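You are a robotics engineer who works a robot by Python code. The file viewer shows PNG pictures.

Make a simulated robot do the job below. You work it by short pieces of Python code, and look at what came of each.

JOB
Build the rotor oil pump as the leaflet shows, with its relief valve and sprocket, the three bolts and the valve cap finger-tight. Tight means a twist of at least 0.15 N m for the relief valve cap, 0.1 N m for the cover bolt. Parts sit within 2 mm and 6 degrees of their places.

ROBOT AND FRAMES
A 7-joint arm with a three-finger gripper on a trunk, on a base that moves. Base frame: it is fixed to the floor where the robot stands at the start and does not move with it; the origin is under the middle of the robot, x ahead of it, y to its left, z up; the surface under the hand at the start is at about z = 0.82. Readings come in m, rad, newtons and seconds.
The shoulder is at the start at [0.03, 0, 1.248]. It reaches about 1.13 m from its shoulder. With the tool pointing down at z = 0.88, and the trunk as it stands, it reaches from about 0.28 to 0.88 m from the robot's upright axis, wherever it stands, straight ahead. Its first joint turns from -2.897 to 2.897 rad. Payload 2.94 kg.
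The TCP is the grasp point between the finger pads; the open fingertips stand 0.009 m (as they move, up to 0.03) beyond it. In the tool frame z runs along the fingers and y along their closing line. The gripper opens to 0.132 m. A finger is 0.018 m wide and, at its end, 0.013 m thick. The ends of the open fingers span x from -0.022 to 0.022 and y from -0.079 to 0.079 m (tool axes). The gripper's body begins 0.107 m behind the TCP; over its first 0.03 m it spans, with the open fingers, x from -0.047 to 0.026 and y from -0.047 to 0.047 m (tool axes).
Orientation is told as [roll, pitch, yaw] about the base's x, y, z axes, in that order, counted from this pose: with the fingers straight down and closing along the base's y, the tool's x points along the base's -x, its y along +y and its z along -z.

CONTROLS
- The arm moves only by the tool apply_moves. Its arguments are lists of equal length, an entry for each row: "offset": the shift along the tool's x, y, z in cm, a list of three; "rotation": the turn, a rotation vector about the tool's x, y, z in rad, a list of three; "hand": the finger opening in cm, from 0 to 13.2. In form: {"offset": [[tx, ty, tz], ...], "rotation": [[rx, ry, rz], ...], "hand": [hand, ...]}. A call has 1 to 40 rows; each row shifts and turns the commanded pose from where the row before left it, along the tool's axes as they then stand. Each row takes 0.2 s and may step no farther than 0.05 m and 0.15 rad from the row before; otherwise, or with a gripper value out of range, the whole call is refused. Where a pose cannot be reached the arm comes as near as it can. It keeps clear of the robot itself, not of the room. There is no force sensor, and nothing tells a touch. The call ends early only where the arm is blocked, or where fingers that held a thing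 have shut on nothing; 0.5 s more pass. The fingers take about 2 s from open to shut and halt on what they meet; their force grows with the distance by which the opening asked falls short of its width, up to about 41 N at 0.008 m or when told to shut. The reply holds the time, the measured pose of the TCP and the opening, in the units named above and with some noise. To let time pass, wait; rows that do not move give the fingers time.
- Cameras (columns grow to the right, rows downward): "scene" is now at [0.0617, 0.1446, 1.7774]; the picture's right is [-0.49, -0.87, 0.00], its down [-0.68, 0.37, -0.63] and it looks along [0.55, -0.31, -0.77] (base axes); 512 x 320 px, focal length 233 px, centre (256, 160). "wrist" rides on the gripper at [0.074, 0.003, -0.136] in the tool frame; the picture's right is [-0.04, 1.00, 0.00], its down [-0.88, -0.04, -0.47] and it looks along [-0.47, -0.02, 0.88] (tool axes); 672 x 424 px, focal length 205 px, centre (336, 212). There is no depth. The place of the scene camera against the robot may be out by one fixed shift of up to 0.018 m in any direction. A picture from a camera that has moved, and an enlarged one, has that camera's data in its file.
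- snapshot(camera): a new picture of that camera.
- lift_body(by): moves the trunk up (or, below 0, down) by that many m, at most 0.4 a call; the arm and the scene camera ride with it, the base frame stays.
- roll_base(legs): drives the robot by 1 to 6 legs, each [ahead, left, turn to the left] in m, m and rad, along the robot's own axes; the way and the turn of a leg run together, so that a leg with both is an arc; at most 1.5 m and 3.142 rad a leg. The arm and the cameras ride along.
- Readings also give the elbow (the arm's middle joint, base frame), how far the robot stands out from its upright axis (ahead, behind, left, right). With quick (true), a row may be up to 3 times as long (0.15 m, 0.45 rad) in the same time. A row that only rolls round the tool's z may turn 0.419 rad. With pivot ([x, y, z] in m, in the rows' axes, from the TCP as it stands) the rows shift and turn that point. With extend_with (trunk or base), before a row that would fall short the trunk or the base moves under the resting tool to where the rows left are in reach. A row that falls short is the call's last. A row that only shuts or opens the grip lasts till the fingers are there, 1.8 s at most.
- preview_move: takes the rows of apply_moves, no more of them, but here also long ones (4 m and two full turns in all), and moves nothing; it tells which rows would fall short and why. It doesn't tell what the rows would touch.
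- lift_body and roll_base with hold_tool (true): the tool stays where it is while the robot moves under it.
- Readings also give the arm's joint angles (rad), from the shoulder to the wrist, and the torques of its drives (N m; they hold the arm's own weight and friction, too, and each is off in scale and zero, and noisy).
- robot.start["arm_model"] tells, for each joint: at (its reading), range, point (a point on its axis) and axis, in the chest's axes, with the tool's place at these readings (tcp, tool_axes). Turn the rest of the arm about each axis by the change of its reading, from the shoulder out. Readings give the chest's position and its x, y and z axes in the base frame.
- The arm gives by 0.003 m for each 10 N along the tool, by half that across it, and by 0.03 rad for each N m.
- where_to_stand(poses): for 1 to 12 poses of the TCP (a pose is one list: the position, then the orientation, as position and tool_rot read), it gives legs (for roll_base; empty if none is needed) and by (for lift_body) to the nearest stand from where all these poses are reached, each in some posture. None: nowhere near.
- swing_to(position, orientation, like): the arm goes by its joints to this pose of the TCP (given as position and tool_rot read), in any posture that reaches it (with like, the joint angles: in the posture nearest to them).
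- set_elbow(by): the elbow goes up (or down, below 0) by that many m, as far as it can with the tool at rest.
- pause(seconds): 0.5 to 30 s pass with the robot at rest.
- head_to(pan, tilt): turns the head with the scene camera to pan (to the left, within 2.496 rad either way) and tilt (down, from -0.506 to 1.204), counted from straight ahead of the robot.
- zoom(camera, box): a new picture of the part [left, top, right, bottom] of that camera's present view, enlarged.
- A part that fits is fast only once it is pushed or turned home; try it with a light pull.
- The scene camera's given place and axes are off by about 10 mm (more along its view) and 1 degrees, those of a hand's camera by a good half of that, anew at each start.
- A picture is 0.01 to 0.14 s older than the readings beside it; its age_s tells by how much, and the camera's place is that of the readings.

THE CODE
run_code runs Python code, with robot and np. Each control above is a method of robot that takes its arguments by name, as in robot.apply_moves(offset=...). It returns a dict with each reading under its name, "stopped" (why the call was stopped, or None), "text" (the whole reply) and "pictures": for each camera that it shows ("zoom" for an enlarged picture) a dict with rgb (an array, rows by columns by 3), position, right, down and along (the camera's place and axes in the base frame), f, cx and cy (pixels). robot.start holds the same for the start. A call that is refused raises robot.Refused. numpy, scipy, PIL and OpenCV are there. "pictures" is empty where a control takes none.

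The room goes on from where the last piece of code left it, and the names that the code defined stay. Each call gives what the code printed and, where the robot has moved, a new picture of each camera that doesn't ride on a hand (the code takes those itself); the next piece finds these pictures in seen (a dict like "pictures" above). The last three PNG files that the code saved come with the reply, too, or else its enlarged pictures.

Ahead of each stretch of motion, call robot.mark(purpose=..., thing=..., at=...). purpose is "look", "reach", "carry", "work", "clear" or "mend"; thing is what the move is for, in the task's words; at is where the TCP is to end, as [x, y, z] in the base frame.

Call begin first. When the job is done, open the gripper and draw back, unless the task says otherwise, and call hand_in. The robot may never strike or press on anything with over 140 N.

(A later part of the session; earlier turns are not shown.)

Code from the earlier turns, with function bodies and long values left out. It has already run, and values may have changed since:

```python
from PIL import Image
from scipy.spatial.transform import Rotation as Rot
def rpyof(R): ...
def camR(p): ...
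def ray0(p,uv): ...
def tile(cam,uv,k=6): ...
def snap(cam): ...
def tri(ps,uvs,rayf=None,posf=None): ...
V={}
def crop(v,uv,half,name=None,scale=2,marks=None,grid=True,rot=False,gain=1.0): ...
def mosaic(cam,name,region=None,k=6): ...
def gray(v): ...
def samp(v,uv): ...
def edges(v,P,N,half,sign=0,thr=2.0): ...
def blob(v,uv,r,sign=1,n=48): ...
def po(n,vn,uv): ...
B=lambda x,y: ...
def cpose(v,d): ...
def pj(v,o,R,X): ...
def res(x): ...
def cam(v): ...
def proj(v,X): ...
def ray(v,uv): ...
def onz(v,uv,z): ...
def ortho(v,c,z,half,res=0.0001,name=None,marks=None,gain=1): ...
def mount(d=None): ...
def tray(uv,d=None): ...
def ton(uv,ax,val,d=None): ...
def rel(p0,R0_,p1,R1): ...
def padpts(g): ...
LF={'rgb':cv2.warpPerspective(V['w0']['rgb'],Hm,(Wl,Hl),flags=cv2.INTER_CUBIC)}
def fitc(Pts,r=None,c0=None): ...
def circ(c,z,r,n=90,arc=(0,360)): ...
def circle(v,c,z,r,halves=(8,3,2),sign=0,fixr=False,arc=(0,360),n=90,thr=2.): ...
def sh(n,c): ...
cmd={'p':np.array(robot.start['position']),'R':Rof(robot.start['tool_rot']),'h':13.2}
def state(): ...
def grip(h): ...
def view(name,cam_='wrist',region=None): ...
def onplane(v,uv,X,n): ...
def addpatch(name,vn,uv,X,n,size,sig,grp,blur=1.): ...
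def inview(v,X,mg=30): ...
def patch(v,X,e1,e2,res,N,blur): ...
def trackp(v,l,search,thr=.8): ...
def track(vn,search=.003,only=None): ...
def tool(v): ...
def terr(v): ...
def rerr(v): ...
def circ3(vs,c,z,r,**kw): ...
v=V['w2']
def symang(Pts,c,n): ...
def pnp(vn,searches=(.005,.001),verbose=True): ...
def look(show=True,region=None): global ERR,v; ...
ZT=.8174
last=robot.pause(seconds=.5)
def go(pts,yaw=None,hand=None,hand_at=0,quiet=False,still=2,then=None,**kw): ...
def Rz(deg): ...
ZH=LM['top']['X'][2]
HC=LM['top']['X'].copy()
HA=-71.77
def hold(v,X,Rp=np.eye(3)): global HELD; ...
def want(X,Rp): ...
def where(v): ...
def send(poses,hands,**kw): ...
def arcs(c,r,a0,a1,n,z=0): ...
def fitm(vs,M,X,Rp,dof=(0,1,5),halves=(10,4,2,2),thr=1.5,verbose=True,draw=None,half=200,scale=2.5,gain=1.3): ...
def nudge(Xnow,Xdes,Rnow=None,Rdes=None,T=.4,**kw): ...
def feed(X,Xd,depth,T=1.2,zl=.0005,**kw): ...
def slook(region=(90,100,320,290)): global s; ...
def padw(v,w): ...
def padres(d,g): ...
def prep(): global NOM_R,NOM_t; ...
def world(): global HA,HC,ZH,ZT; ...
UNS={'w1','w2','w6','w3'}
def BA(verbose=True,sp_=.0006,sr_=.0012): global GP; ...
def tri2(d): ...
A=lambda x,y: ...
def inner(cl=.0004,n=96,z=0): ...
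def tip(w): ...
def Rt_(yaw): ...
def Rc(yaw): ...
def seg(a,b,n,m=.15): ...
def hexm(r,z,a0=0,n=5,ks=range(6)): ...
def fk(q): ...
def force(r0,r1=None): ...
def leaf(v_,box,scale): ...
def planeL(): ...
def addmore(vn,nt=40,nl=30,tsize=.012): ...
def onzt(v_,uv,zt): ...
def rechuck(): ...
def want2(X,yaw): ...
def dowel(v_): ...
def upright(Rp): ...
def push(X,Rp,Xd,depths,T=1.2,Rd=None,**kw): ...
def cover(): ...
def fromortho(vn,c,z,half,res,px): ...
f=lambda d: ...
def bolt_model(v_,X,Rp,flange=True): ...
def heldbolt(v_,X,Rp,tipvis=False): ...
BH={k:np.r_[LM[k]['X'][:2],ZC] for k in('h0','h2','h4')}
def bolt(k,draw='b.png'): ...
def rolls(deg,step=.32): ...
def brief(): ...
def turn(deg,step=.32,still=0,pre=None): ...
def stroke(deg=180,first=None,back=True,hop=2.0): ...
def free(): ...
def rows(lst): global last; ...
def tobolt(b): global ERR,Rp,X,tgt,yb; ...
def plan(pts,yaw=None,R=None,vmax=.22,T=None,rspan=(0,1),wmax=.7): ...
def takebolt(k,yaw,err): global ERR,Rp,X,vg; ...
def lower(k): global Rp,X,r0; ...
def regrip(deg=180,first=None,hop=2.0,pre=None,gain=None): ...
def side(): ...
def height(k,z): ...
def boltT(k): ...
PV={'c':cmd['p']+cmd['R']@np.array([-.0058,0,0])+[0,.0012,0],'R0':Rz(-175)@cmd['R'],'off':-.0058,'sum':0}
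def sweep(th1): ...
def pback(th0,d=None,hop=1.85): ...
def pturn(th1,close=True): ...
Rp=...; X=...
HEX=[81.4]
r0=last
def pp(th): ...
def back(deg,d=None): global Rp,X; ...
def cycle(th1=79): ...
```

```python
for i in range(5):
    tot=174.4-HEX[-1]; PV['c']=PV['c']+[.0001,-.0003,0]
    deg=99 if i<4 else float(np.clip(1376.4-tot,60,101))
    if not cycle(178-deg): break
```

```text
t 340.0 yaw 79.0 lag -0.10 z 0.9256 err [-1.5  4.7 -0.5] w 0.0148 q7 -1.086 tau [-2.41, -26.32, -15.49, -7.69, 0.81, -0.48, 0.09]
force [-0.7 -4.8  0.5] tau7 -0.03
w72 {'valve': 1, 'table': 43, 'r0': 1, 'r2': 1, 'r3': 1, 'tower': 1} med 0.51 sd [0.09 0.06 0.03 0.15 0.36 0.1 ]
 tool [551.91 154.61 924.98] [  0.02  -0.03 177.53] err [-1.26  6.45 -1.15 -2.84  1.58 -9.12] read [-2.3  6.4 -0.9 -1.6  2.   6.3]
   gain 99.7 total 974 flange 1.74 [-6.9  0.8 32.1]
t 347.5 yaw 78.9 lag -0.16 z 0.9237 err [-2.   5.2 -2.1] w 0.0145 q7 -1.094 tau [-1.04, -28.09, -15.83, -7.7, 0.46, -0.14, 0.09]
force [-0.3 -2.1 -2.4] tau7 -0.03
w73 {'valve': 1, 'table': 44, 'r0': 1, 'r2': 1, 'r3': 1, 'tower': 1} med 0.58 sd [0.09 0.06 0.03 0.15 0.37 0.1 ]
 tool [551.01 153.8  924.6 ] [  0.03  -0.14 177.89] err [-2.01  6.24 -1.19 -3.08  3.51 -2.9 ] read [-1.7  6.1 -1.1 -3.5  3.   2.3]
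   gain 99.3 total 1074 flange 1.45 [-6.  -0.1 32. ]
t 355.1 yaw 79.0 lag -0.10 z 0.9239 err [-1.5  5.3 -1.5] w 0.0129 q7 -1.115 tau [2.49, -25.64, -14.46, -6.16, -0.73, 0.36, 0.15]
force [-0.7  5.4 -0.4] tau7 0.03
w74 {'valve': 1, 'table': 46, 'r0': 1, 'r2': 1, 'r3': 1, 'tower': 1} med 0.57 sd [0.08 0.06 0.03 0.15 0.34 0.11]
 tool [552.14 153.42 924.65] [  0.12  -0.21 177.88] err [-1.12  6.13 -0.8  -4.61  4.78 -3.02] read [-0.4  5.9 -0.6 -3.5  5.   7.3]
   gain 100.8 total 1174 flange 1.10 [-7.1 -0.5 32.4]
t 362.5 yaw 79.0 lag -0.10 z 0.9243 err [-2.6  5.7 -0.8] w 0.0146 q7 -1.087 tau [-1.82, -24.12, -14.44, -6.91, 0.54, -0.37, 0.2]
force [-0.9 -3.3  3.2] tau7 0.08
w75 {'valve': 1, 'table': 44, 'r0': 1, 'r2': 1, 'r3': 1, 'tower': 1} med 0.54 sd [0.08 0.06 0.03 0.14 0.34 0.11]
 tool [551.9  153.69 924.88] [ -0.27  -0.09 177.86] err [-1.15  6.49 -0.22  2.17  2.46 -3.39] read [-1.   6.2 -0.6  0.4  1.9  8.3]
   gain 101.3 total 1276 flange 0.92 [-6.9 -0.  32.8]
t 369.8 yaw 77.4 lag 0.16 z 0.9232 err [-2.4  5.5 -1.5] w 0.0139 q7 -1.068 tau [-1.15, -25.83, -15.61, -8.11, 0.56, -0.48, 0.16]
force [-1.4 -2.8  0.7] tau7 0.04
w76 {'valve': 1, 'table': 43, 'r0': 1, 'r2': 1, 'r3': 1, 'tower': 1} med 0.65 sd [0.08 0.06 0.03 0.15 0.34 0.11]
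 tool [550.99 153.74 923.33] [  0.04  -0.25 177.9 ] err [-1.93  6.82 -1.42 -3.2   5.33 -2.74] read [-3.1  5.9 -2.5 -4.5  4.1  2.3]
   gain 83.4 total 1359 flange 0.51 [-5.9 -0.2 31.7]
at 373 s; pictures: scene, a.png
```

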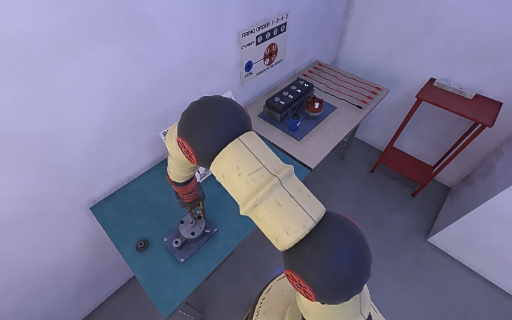

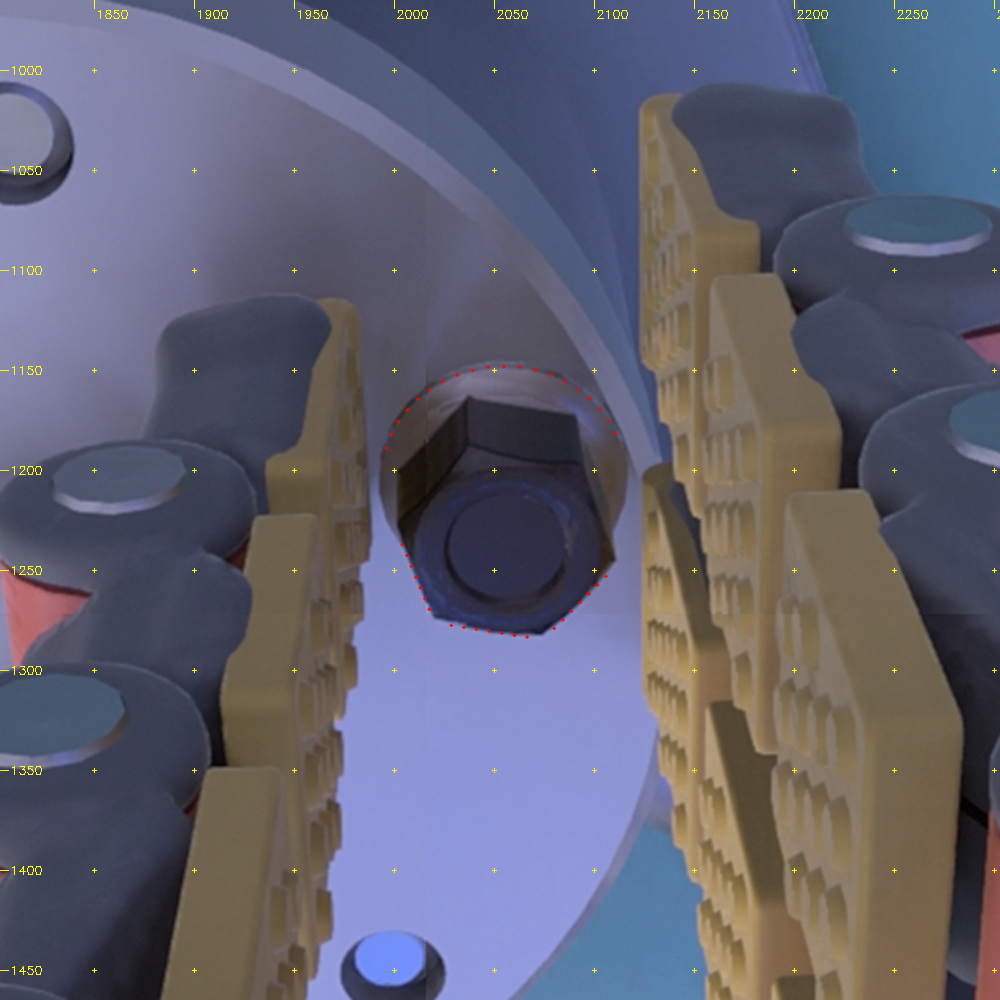

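```python
if cycle(178-77):
    send(*pturn(178-20)); brief(); force(r0)
    while last['joint torques'][6]<.38 and PV['th']>130:
        L,Hs=pturn(PV['th']-8,False); send(L,Hs); brief(); force(r0)
    look(False); UNS.add(v['name']); X,Rp=fitm(v,heldbolt,BH['h2'],Rz(174.4-1462),dof=(2,5),halves=(8,4,2,2),draw='b.png',half=160,scale=3); print(np.degrees(np.angle(np.exp(1j*np.radians(174.4-1462)))))
```

```text
t 377.3 yaw 101.2 lag 0.13 z 0.9225 err [-2.7  6.4 -2. ] w 0.0145 q7 -1.494 tau [-0.56, -28.28, -16.48, -7.63, -0.17, 0.23, 0.15]
force [ 0.1  0.6 -4.6] tau7 0.03
w77 {'valve': 1, 'table': 45, 'r0': 1, 'r2': 1, 'r3': 1, 'tower': 1} med 0.50 sd [0.09 0.06 0.03 0.16 0.36 0.09]
 tool [551.49 152.62 923.1 ] [ -0.23  -0.06 177.98] err [-1.59  5.64 -1.39  1.37  1.92 -1.35] read [-2.5  6.3 -1.7 -0.6  1.9 -0.7]
   gain 78.2 total 1437 flange 0.18 [-6.5 -1.1 31.8]
t 382.9 yaw 158.5 lag 0.48 z 0.9232 err [-1.   5.2 -1.2] w 0.0128 q7 -2.508 tau [2.24, -25.41, -13.75, -5.36, -0.34, 0.38, 0.3]
force [-0.1  4.   0.8] tau7 0.18
t 383.7 yaw 150.5 lag 0.46 z 0.9236 err [-2.5  6.7 -0.8] w 0.0132 q7 -2.356 tau [1.79, -25.46, -14.79, -6.35, -0.62, 0.38, 0.45]
force [-0.5  4.3 -0.8] tau7 0.33
w78 {'valve': 1, 'table': 39, 'r2': 1, 'r3': 1} med 0.72 sd [0.08 0.08 0.04 0.24 0.34 0.14]
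 tool [550.47 151.01 923.37] [  0.05   0.14 150.64] err [-1.8   6.84 -1.01 -4.62 -0.77 10.15] read [-2.5  6.7 -0.8 -0.4  0.9  8. ]
fit [544.97 154.12 891.17] tilt [0. 0.] yaw 152.23 inl 31/52 med 0.87 sd [ 0.06 20.71]
152.40000000000015
at 384 s; pictures: scene, a.png, b.png
```

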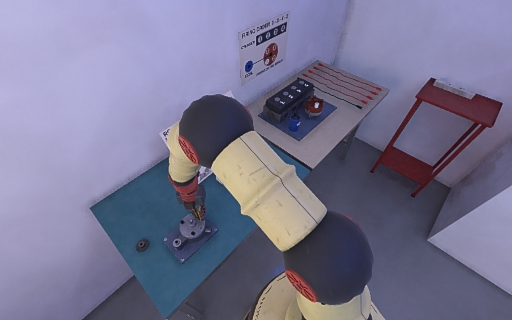

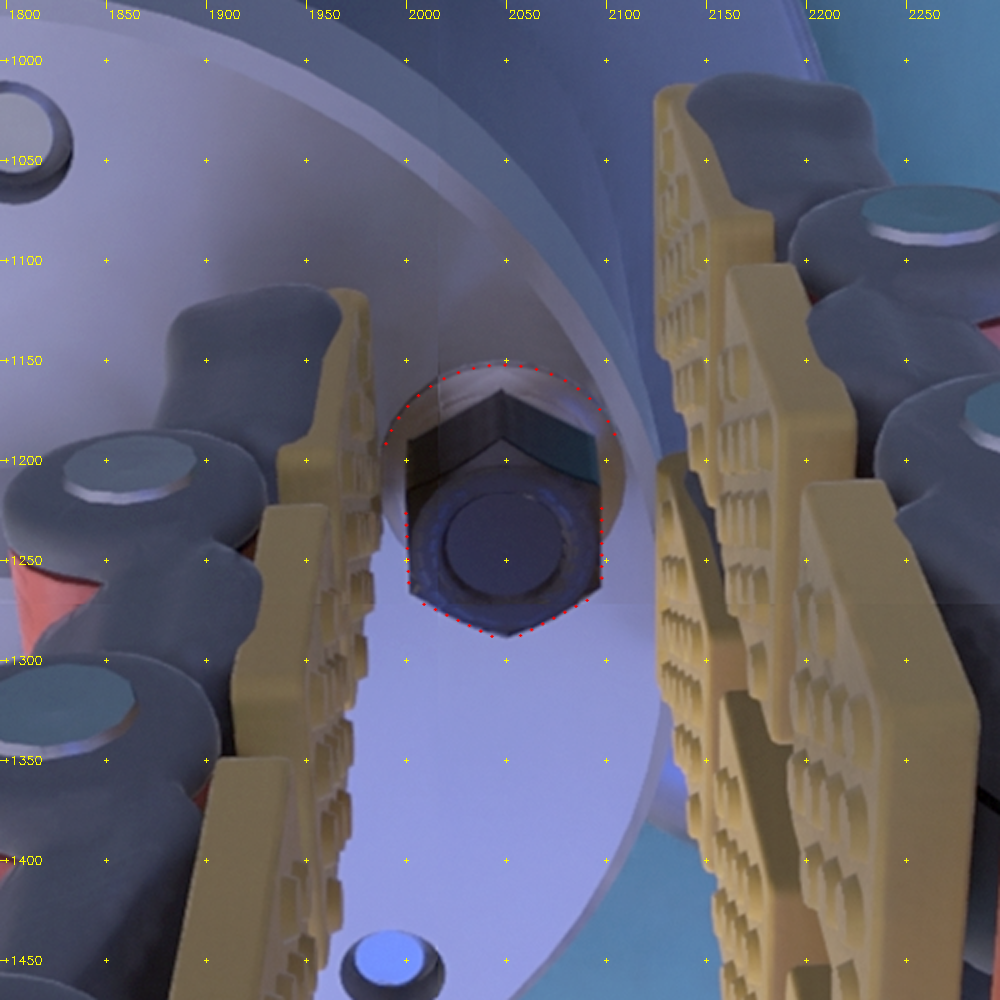

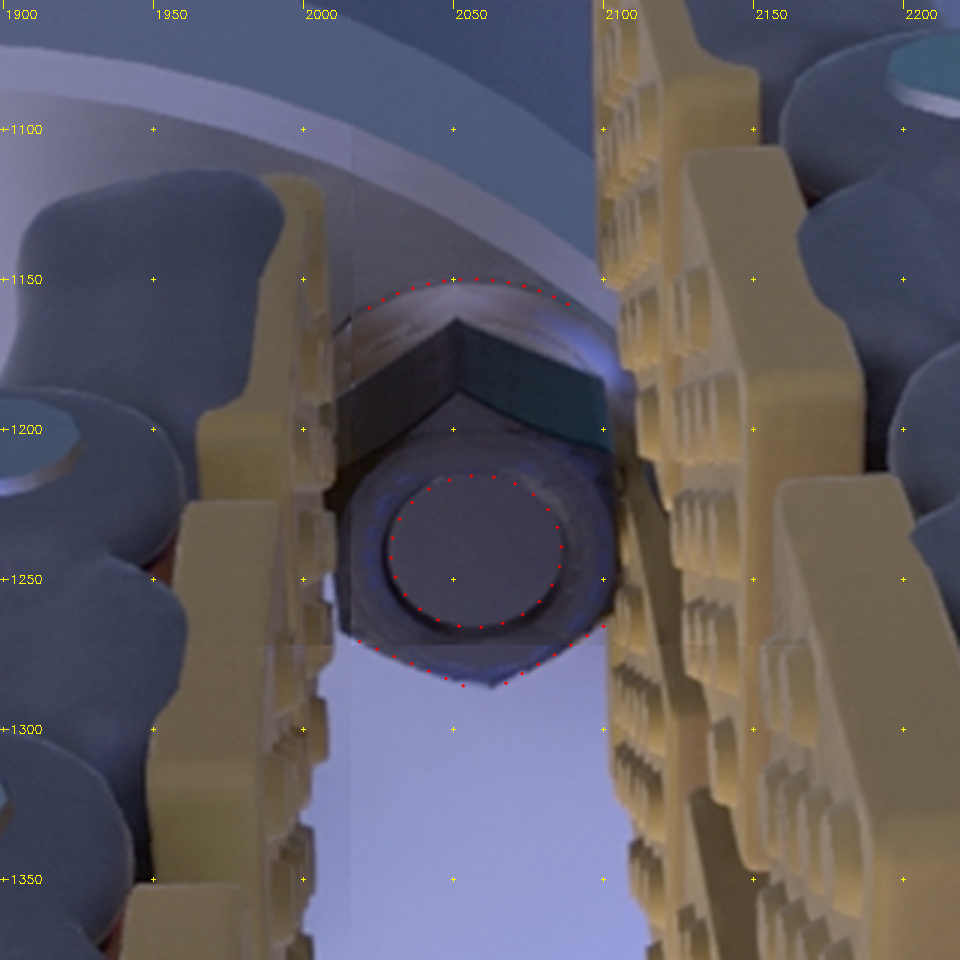

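```python
cs=tri2({'w2':(823*3,80*3),'w6':(928*3,147*3),'w16':(1102*3,180*3),'w52':(292*3,205*3)})[0]; print(cs)
ims=[ortho(V[n],cs,cs[2],.032,.00014,gain=1.5) for n in('w2','w6','w52')]; a=np.hstack(ims)
HS=HC+Rz(HA)@[.0034,0,0]
ims=[ortho(V[n],HS,ZH+.049,.016,.00007,gain=1.2) for n in('w52','w40','w23')]; Image.fromarray(np.vstack([a,np.hstack(ims)])).save('a.png')
Image.fromarray(leaf(V['w37'],(2300,1480,2900,2060),1.6)).save('b.png')
```

```text
[0.58   0.3992 0.8355]
at 384 s; pictures: a.png, b.png
```

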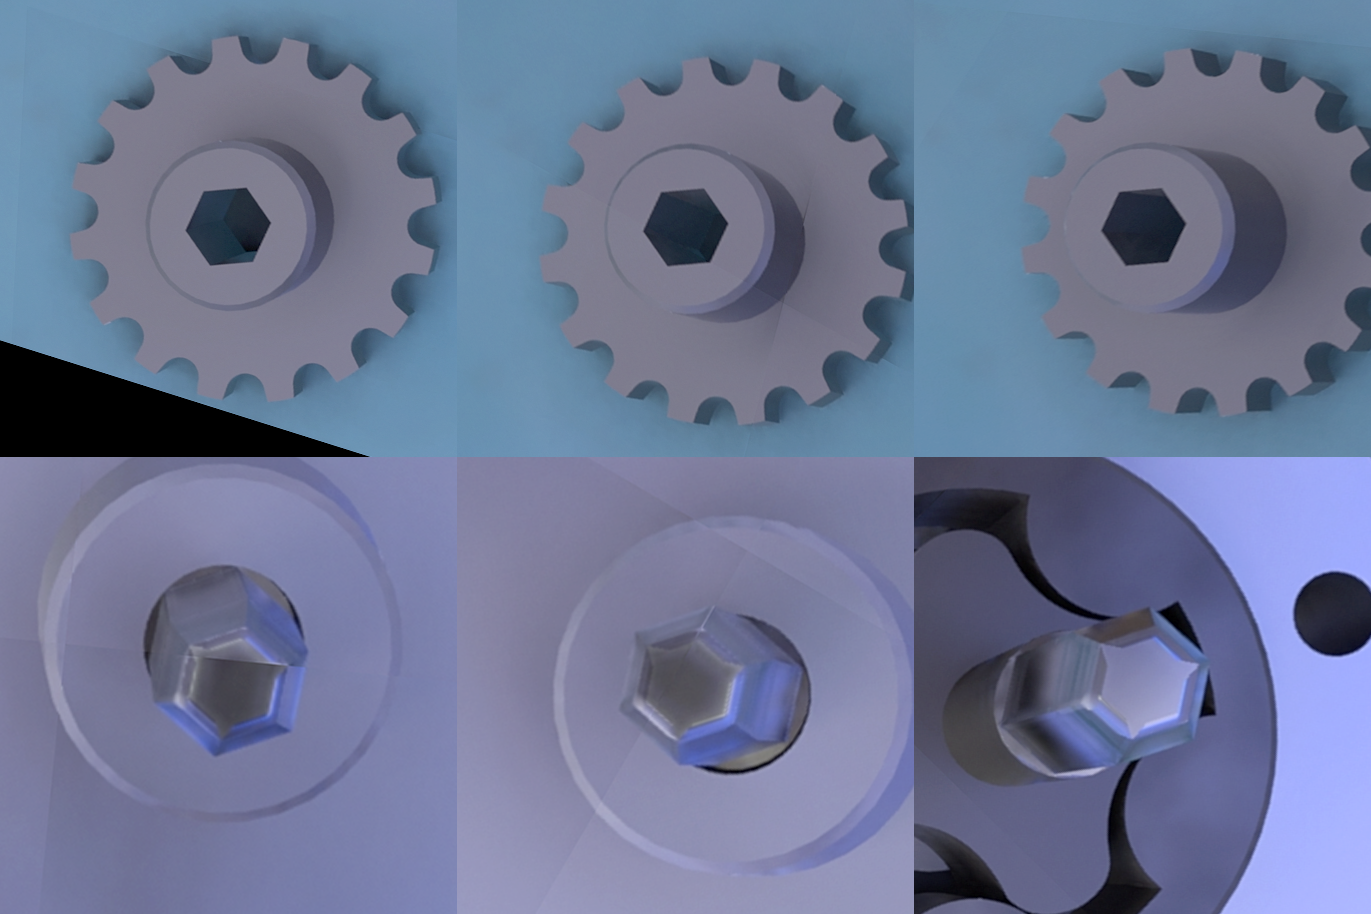

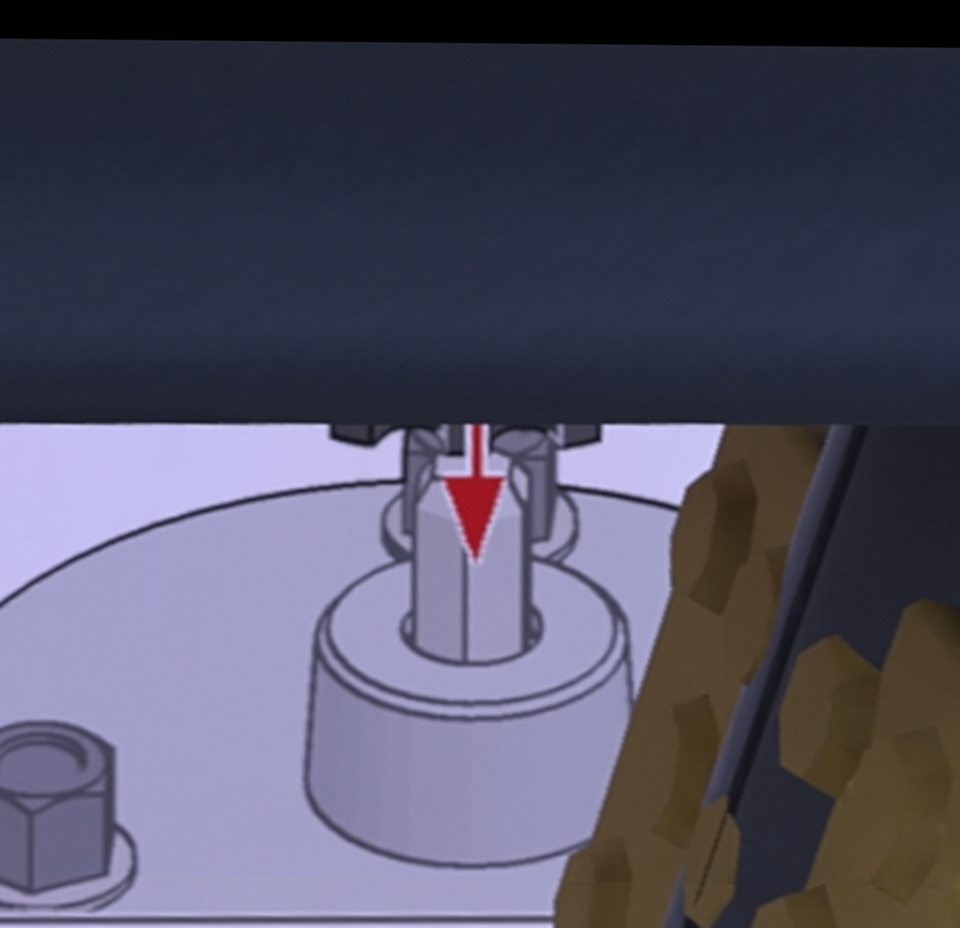

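```python
M_SP=np.vstack([hexm(.00598,.0163,0,7),arcs((0,0),.0110,0,350,36,.0163)])
SP=fitm([V['w2'],V['w6'],V['w52'],V['w7']],M_SP,np.r_[cs[:2],ZT],Rz(-85),dof=(0,1,2,5),halves=(3,2,2),draw='c.png',half=110,scale=1.5)
M_SH=np.vstack([hexm(.0057,-.0025,0,6)])
SH=fitm([V['w52'],V['w40']],M_SH,HS+[0,0,.049],Rz(HA),dof=(0,1,2,5),halves=(3,2,2),thr=1)
robot.mark(purpose='clear',thing='cover bolt',at=[*cmd['p'][:2],.97])
PV['c']=PV['c']+[0,.0003,.0005]; q=pp(PV['th']+4); send([q,q],[0,1.9]); brief()
if last['width']>.017:
    ERR=np.array([-1.5,6.3,-1.2,-3,2,0])/1000
    GOFF=np.array([.0001,.00035,0]); tgt=SP[0]+[0,0,.0053+tip(23)]-Rt_(60)@GOFF
    robot.mark(purpose='reach',thing='sprocket',at=tgt.tolist()); p=tgt-ERR[:3]
    go([[*cmd['p'][:2],1.01],[*p[:2],.95],p+[0,0,.012]],R=Rc(60),hand=3.6,hand_at=.15,vmax=.2,rspan=(.12,.9),still=3); look()
    X,Rp=fitm(v,M_SP,*SP,halves=(4,2,2),draw='b.png',half=200,scale=2.5); p,R=tool(v); print(R.T@(X-p)*1000)
```

```text
fit [580.28 399.28 818.85] tilt [0. 0.] yaw -85.08 inl 293/312 med 0.22 sd [0.01 0.02 0.03 6.58]
fit [533.41 188.66 923.64] tilt [0. 0.] yaw -71.62 inl 32/72 med 1.11 sd [ 0.02  0.02  0.11 10.16]
t 384.7 yaw 154.3 lag 0.24 z 0.9224 err [-2.1  5.5 -2.5] w 0.0189 q7 -2.417 tau [-0.54, -25.11, -14.7, -6.69, -0.01, 0.22, 0.14]
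t 389.9 stopped None pos [0.5788, 0.3983, 0.8646] err mm [-3.3373  5.4068 -2.7343] rot [-0.001, -0.003, 1.047] cmd [-0.0002 -0.0036  1.0472] w 0.036 
  q [-0.627, 0.754, 0.531, 1.178, 0.003, 0.67, -0.426] tau [-0.36, -33.31, -16.24, -8.08, 0.13, 0.16, 0.14] chest [0.0057, 0.0053, 1.2464]
w79 {'table': 15, 'r3': 1} med 0.45 sd [0.11 0.24 0.11 1.01 0.52 0.43]
 tool [580.09 399.   865.17] [ 0.01 -0.17 60.1 ] err [-2.05  6.11 -2.16 -0.27  0.67  1.74] read [-3.3  5.4 -2.7 -0.9 -0.4 -0.2]
fit [580.22 399.26 818.85] tilt [0. 0.] yaw -84.98 inl 78/78 med 0.24 sd [ 0.02  0.02 12.24]
[-0.1513  0.005  46.3229]
at 390 s; pictures: scene, c.png, a.png, b.png
```

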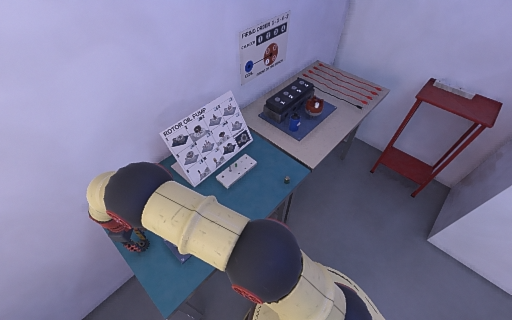

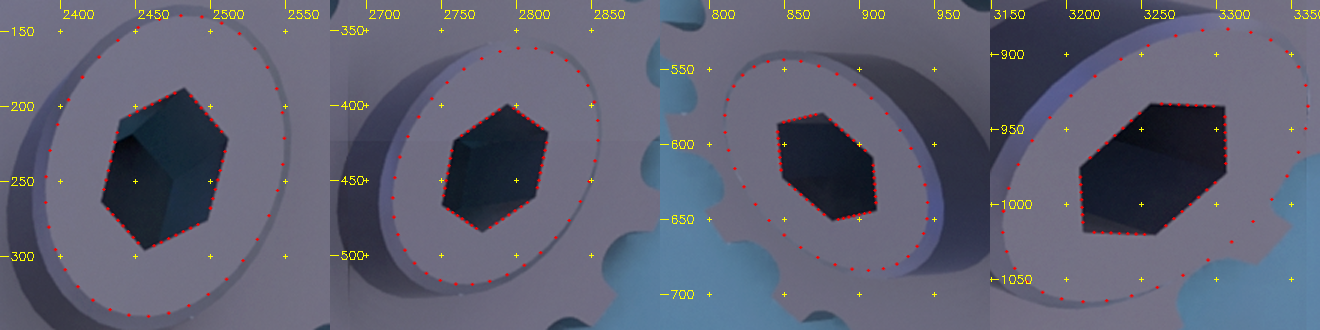

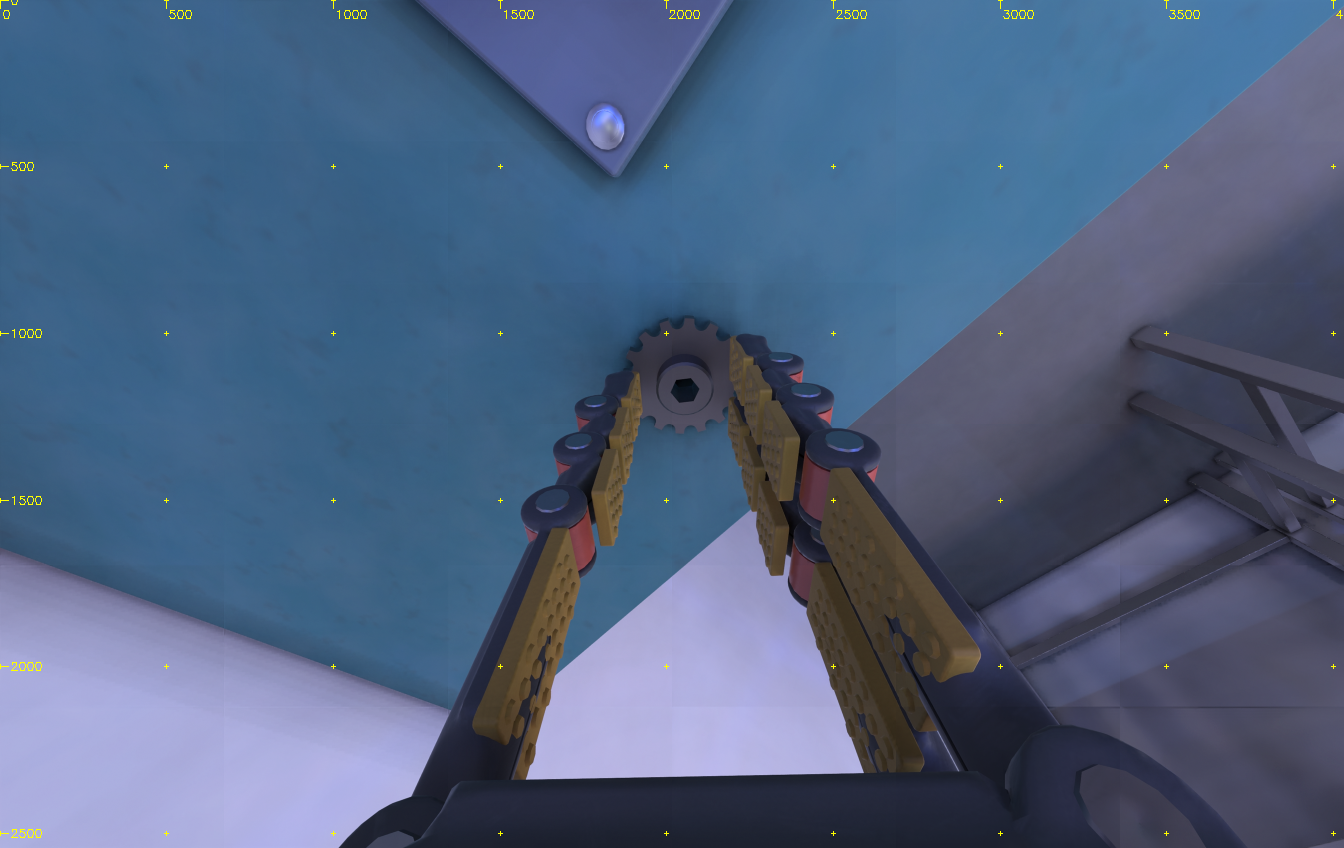

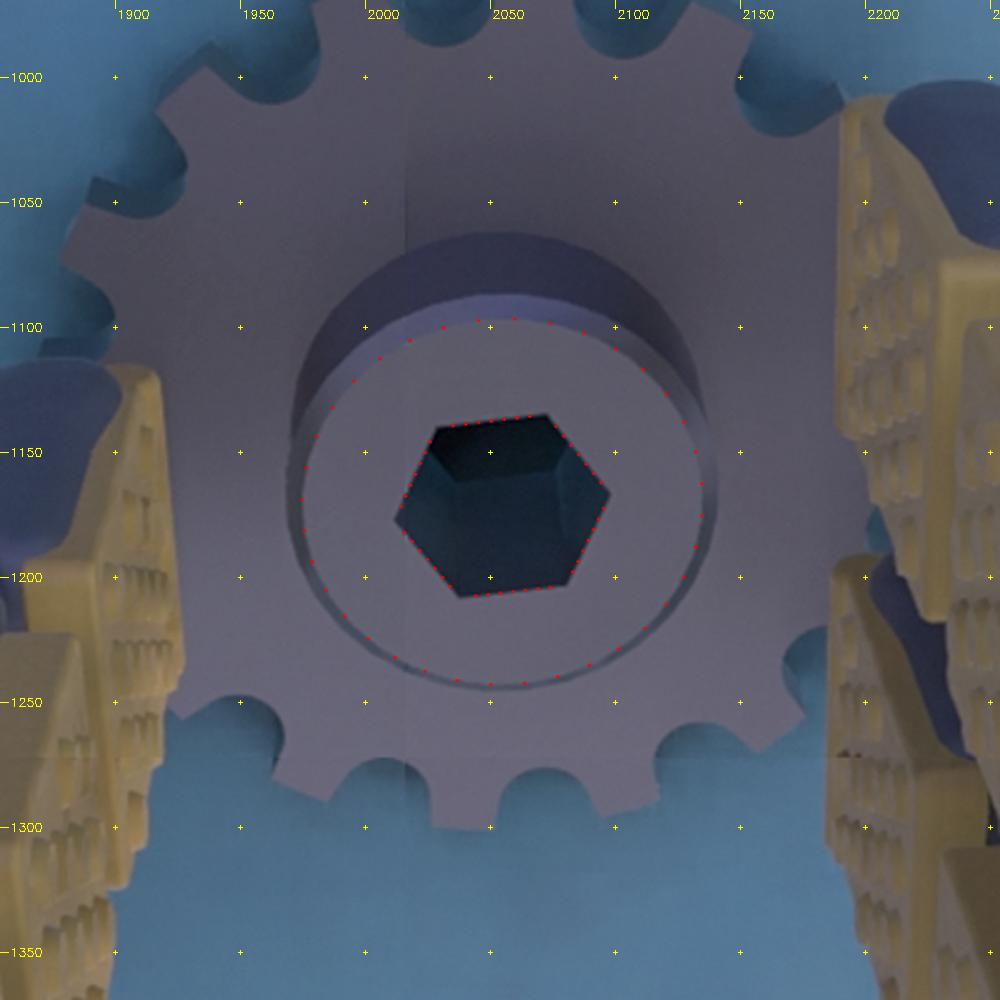

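```python
import inspect
go(tgt-ERR[:3],T=.6,then=0)
look()
X,Rp=fitm(v,M_SP,X,Rp,dof=(0,1,2,3,4,5),draw='b.png',half=260,scale=2)
hold(v,X,Rp)
print(HS, ZH)
```

```text
t 392.4 stopped None pos [0.581, 0.3986, 0.855] err mm [-1.6851  5.5146 -1.2952] rot [-0.001, -0.001, 1.047] cmd [-0.0002 -0.0036  1.0472] w 0.0228 
  q [-0.625, 0.777, 0.531, 1.164, 0.003, 0.663, -0.426] tau [-0.34, -33.74, -16.48, -7.85, 0.02, 0.12, 0.19] chest [0.0058, 0.0054, 1.2464]
w80 {'table': 11} med 0.44 sd [0.19 0.23 0.14 1.1  0.75 0.3 ]
 tool [581.42 399.51 854.55] [ 0.01 -0.08 60.07] err [-1.26  6.42 -1.74 -1.67  1.43  1.21] read [-1.7  5.5 -1.3 -2.6  0.6 -0.2]
fit [580.7  399.   819.03] tilt [4.9 6.2] yaw -84.77 inl 75/78 med 0.23 sd [ 0.18  0.24  0.34  7.52  8.03 14.08]
held at [ 0.85  0.37 35.52] axis [   -9.2    -1.  -1000. ]
[0.5335 0.1889 0.8751] 0.8751312781148638
at 392 s; pictures: scene, a.png, b.png
```

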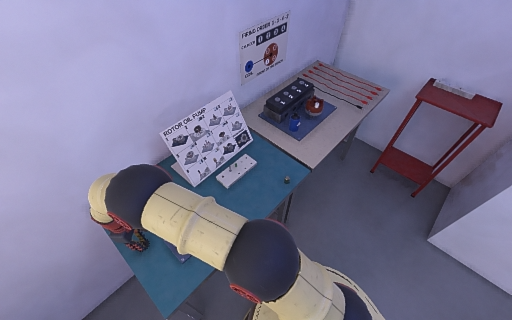

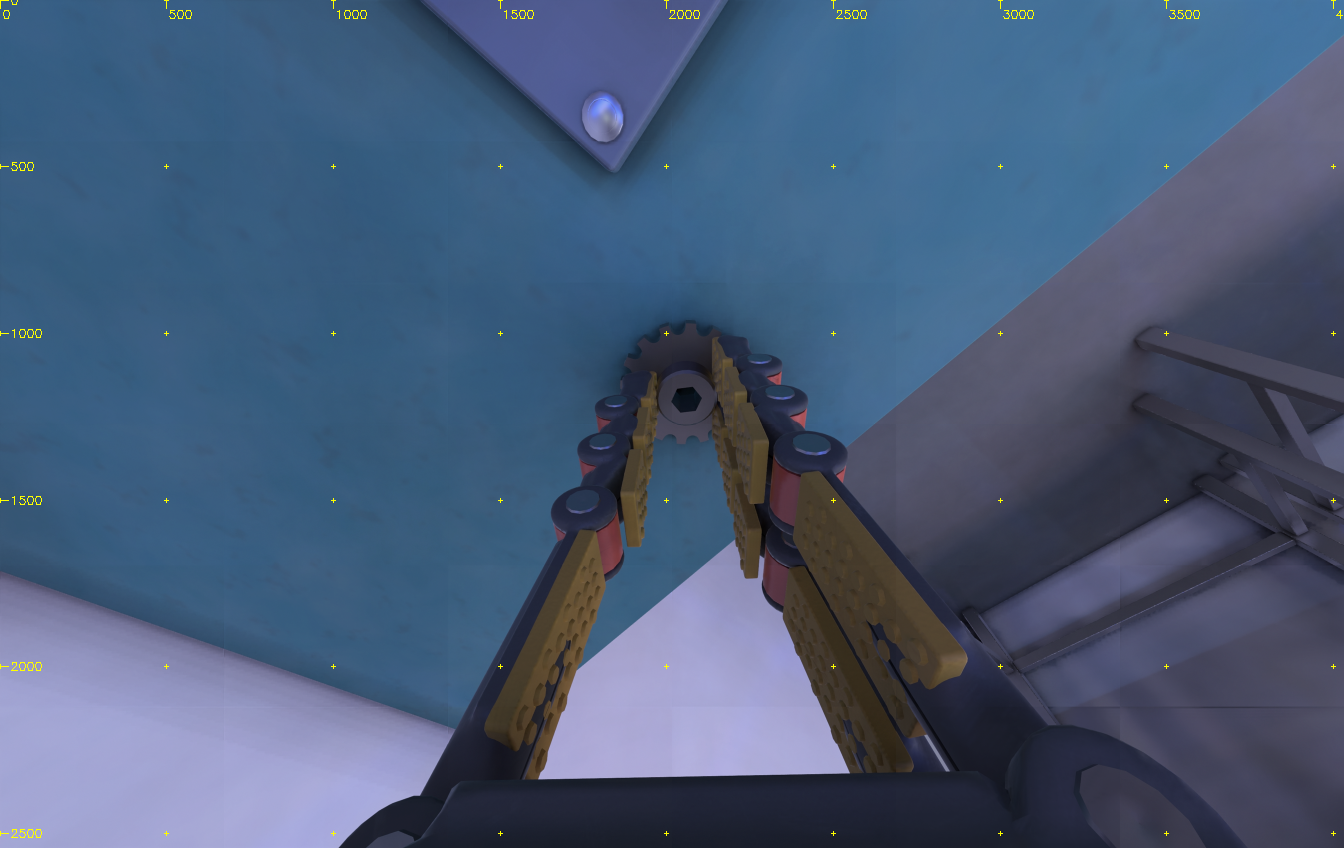

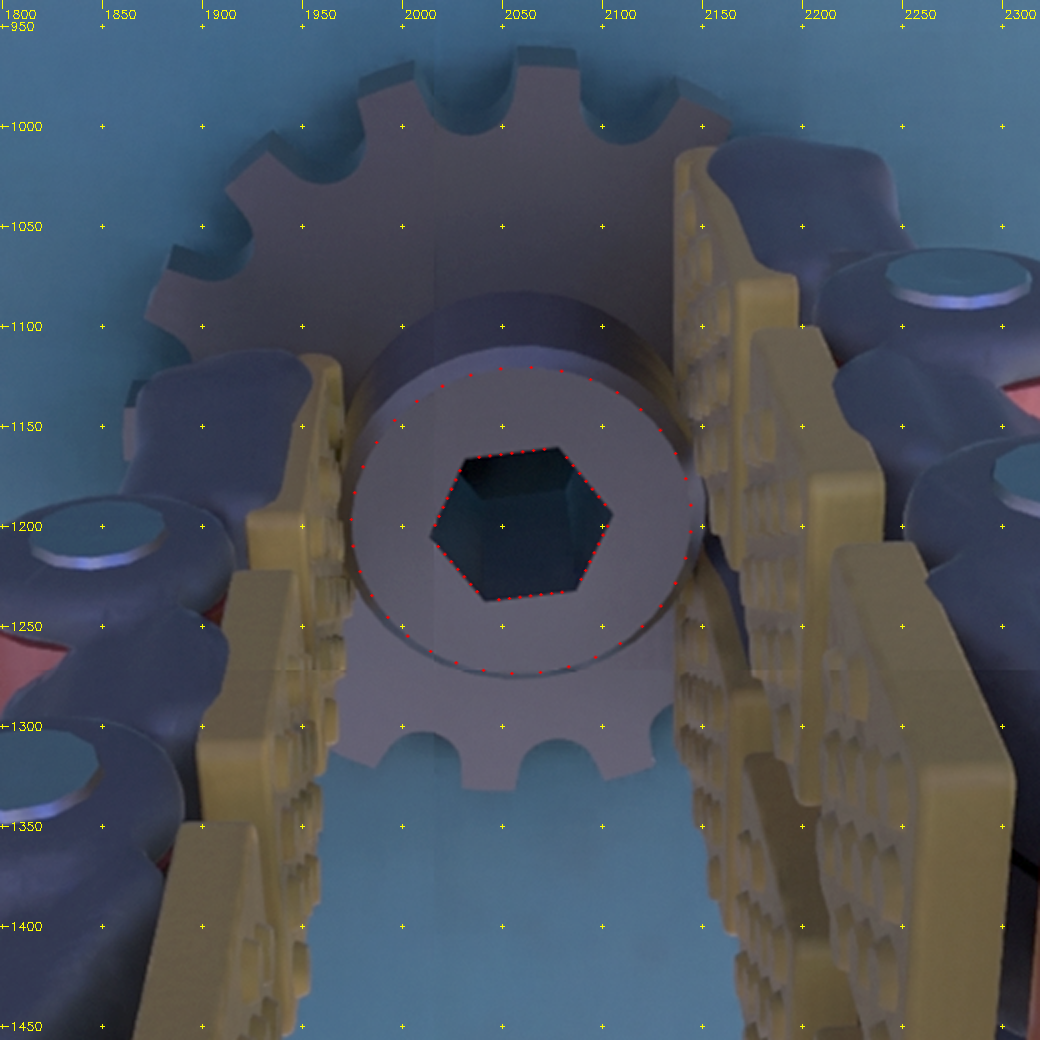

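```python
X,Rp=fitm(v,M_SP,X,Rz(-84.8),dof=(0,1,2,5)); hold(v,X,Rp)
XS=np.array([.5334,.1887,ZH+.032]); RS=Rz(-71.6)
p1,R1=want(XS+[0,0,.017+.007],RS)
print(p1,np.degrees(rpyof(R1)))
robot.mark(purpose='carry',thing='sprocket',at=list(map(float,p1-[0,0,.024])))
p0=cmd['p'].copy()
go([p0+[0,0,.03],p0*.85+p1*.15+[0,0,.07],p0*.35+p1*.65+[0,0,.055],p1+[0.002,0.008,.012],p1],R=R1,vmax=.13)
r0=last
look()
X,Rp=where(v)
X,Rp=fitm(v,M_SP,X,Rp,dof=(0,1,2,5),draw='b.png',half=400,scale=1.3)
```

```text
fit [580.83 399.21 818.77] tilt [0. 0.] yaw -84.79 inl 75/78 med 0.25 sd [ 0.05  0.09  0.21 14.13]
held at [ 0.6   0.36 35.78] axis [   -1.4     0.2 -1000. ]
[0.5352 0.1827 0.9687] [-0.0409 -0.1975 73.1871]
t 396.3 stopped None pos [0.5332, 0.1888, 0.9676] err mm [-1.9683  6.0953 -1.0557] rot [-0.001, 0.003, 1.276] cmd [-0.0007 -0.0034  1.2774] w 0.0228 
  q [-0.356, 0.29, 0.644, 1.621, 0.002, 0.581, -0.922] tau [-0.35, -25.15, -14.93, -7.16, 0.18, 0.23, 0.08] chest [0.0067, 0.0023, 1.2466]
w81 {'leaf': 11, 'table': 75, 'r0': 1, 'r1': 1, 'r2': 1, 'r3': 1, 'trh': 1} med 0.43 sd [0.07 0.06 0.04 0.19 0.22 0.09]
 tool [533.8  188.78 968.03] [ 0.05 -0.02 73.14] err [-1.37  6.08 -0.63 -2.5   2.47 -0.74] read [-2.   6.1 -1.1 -6.3  1.6 -1.4]
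part [533.26 188.33 932.25] tilt mrad [1.  0.8] yaw -71.71
fit [533.24 188.26 932.48] tilt [1.  0.8] yaw -71.47 inl 66/78 med 0.36 sd [ 0.03  0.1   0.23 18.97]
at 396 s; pictures: scene, a.png, b.png
```

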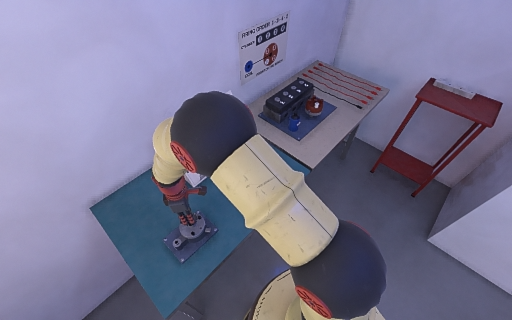

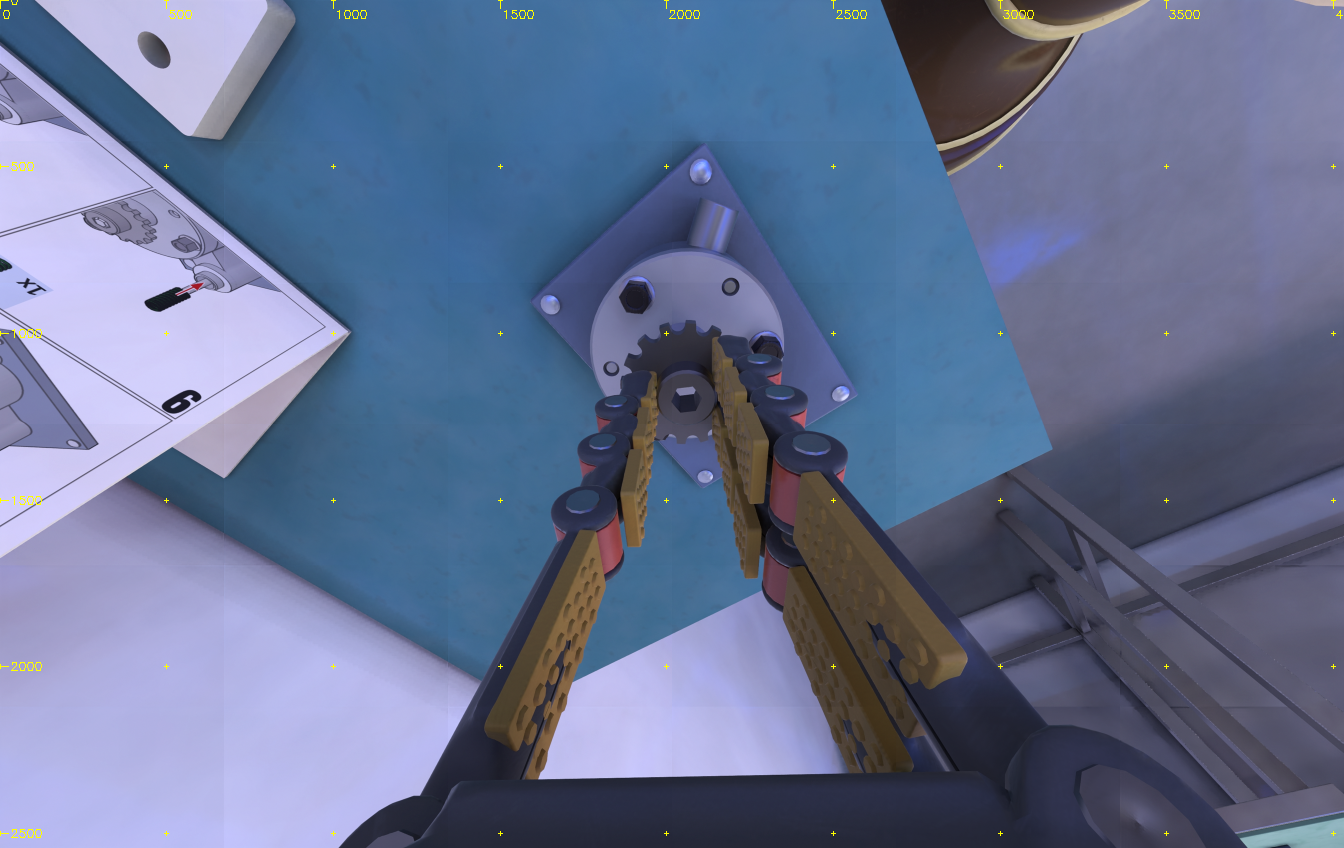

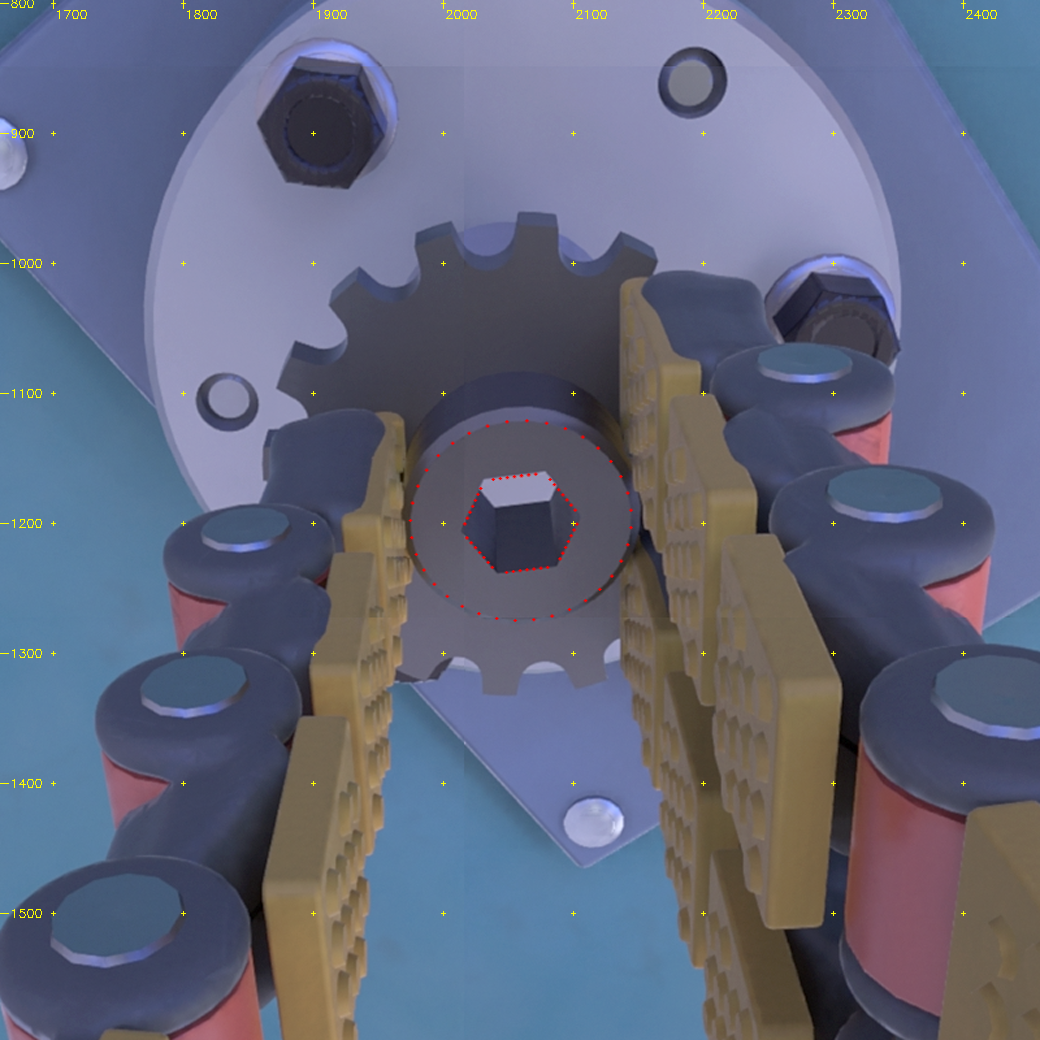

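```python
X,Rp=where(v)
push(X,Rp,XS,[-.021,-.011],T=1.0,Rd=RS)
force(r0)
look(False)
X,Rp=where(v)
X1,Rp1=fitm(v,M_SP,X,Rp,dof=(0,1,2,5),draw='b.png',half=300,scale=1.7)
```

```text
part [533.26 188.33 932.25] tilt mrad [1.  0.8] yaw -71.71
t 397.8 stopped None pos [0.5342, 0.1895, 0.9526] err mm [-1.0734  6.4547 -1.9384] rot [-0.001, 0.003, 1.276] cmd [-0.0015 -0.0045  1.2793] w 0.0228 
  q [-0.358, 0.314, 0.656, 1.609, 0.002, 0.557, -0.92] tau [-0.7, -25.62, -15.04, -7.04, 0.26, 0.11, 0.17] chest [0.0068, 0.0022, 1.2466]
force [-0.  -0.6  0. ] tau7 0.09
w82 {'leaf': 8, 'table': 71, 'r0': 1, 'r1': 1, 'r2': 1, 'r3': 1, 'trh': 1} med 0.41 sd [0.07 0.05 0.04 0.16 0.22 0.09]
 tool [534.26 189.35 953.28] [ 0.04  0.01 73.12] err [-1.02  6.3  -1.26 -3.86  3.38 -3.1 ] read [-1.1  6.5 -1.9 -7.1  2.6 -3.3]
part [533.71 188.88 917.5 ] tilt mrad [0.9 1.4] yaw -71.74
fit [533.7  188.85 917.61] tilt [0.9 1.4] yaw -71.88 inl 72/78 med 0.26 sd [ 0.03  0.1   0.22 13.84]
at 398 s; pictures: scene, b.png
```

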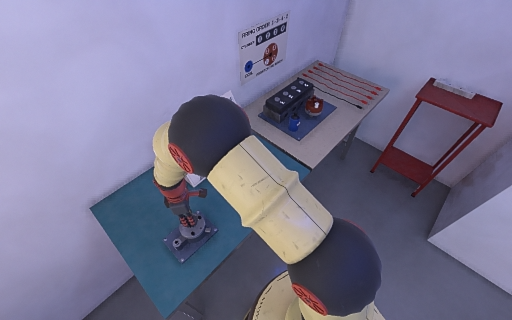

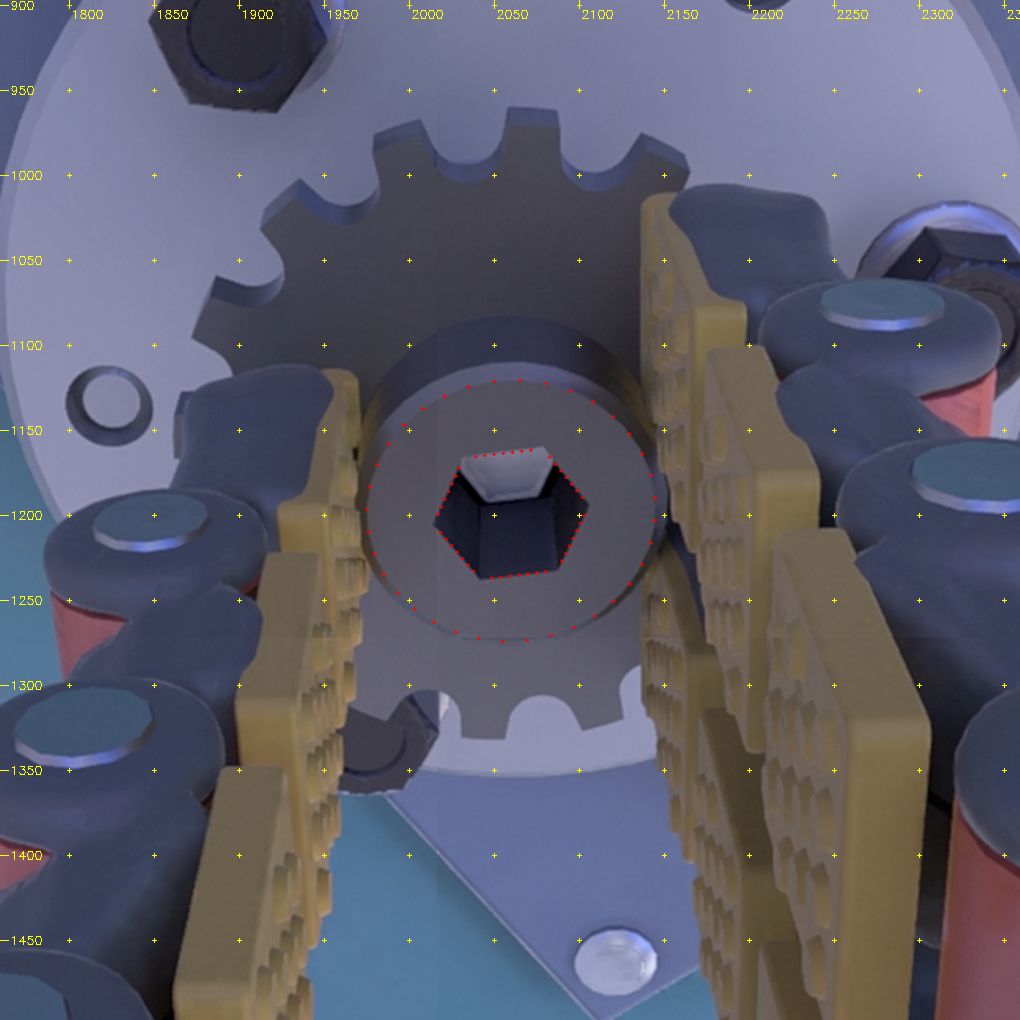

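```python
robot.mark(purpose='work',thing='sprocket',at=list(map(float,cmd['p']-[0,0,.0105])))
push(X,Rp,XS,[-.003,.003],T=1.2,Rd=RS)
force(r0)
look(False)
X,Rp=where(v)
X1,Rp1=fitm(v,M_SP,X,Rp,dof=(0,1,2,5),draw='b.png',half=300,scale=1.7)
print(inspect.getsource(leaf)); print(type(LF), getattr(LF,'keys',lambda:None)())
```

```text
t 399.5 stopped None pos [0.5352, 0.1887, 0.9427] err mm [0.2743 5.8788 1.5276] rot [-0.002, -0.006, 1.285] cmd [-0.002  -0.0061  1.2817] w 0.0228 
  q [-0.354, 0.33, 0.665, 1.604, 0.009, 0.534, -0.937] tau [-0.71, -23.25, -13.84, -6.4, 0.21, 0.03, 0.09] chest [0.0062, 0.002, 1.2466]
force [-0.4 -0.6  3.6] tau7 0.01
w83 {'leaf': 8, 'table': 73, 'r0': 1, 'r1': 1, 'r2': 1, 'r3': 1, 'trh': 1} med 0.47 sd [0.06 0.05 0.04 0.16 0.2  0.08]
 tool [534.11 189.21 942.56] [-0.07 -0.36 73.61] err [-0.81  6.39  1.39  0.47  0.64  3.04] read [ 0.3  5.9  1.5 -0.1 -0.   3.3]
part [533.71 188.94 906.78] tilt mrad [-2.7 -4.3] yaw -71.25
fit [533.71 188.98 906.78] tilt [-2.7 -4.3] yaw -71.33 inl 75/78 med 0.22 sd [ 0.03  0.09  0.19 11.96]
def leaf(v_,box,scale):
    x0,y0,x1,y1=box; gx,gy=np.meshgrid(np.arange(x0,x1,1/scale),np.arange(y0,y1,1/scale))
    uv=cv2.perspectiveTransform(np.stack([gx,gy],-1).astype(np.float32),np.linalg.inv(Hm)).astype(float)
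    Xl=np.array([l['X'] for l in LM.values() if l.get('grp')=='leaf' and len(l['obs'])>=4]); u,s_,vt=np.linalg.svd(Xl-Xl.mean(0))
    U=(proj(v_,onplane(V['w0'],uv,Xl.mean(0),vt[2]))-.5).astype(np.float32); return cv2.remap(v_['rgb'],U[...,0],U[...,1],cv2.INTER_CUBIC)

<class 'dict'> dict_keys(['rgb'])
at 400 s; pictures: scene, b.png
```

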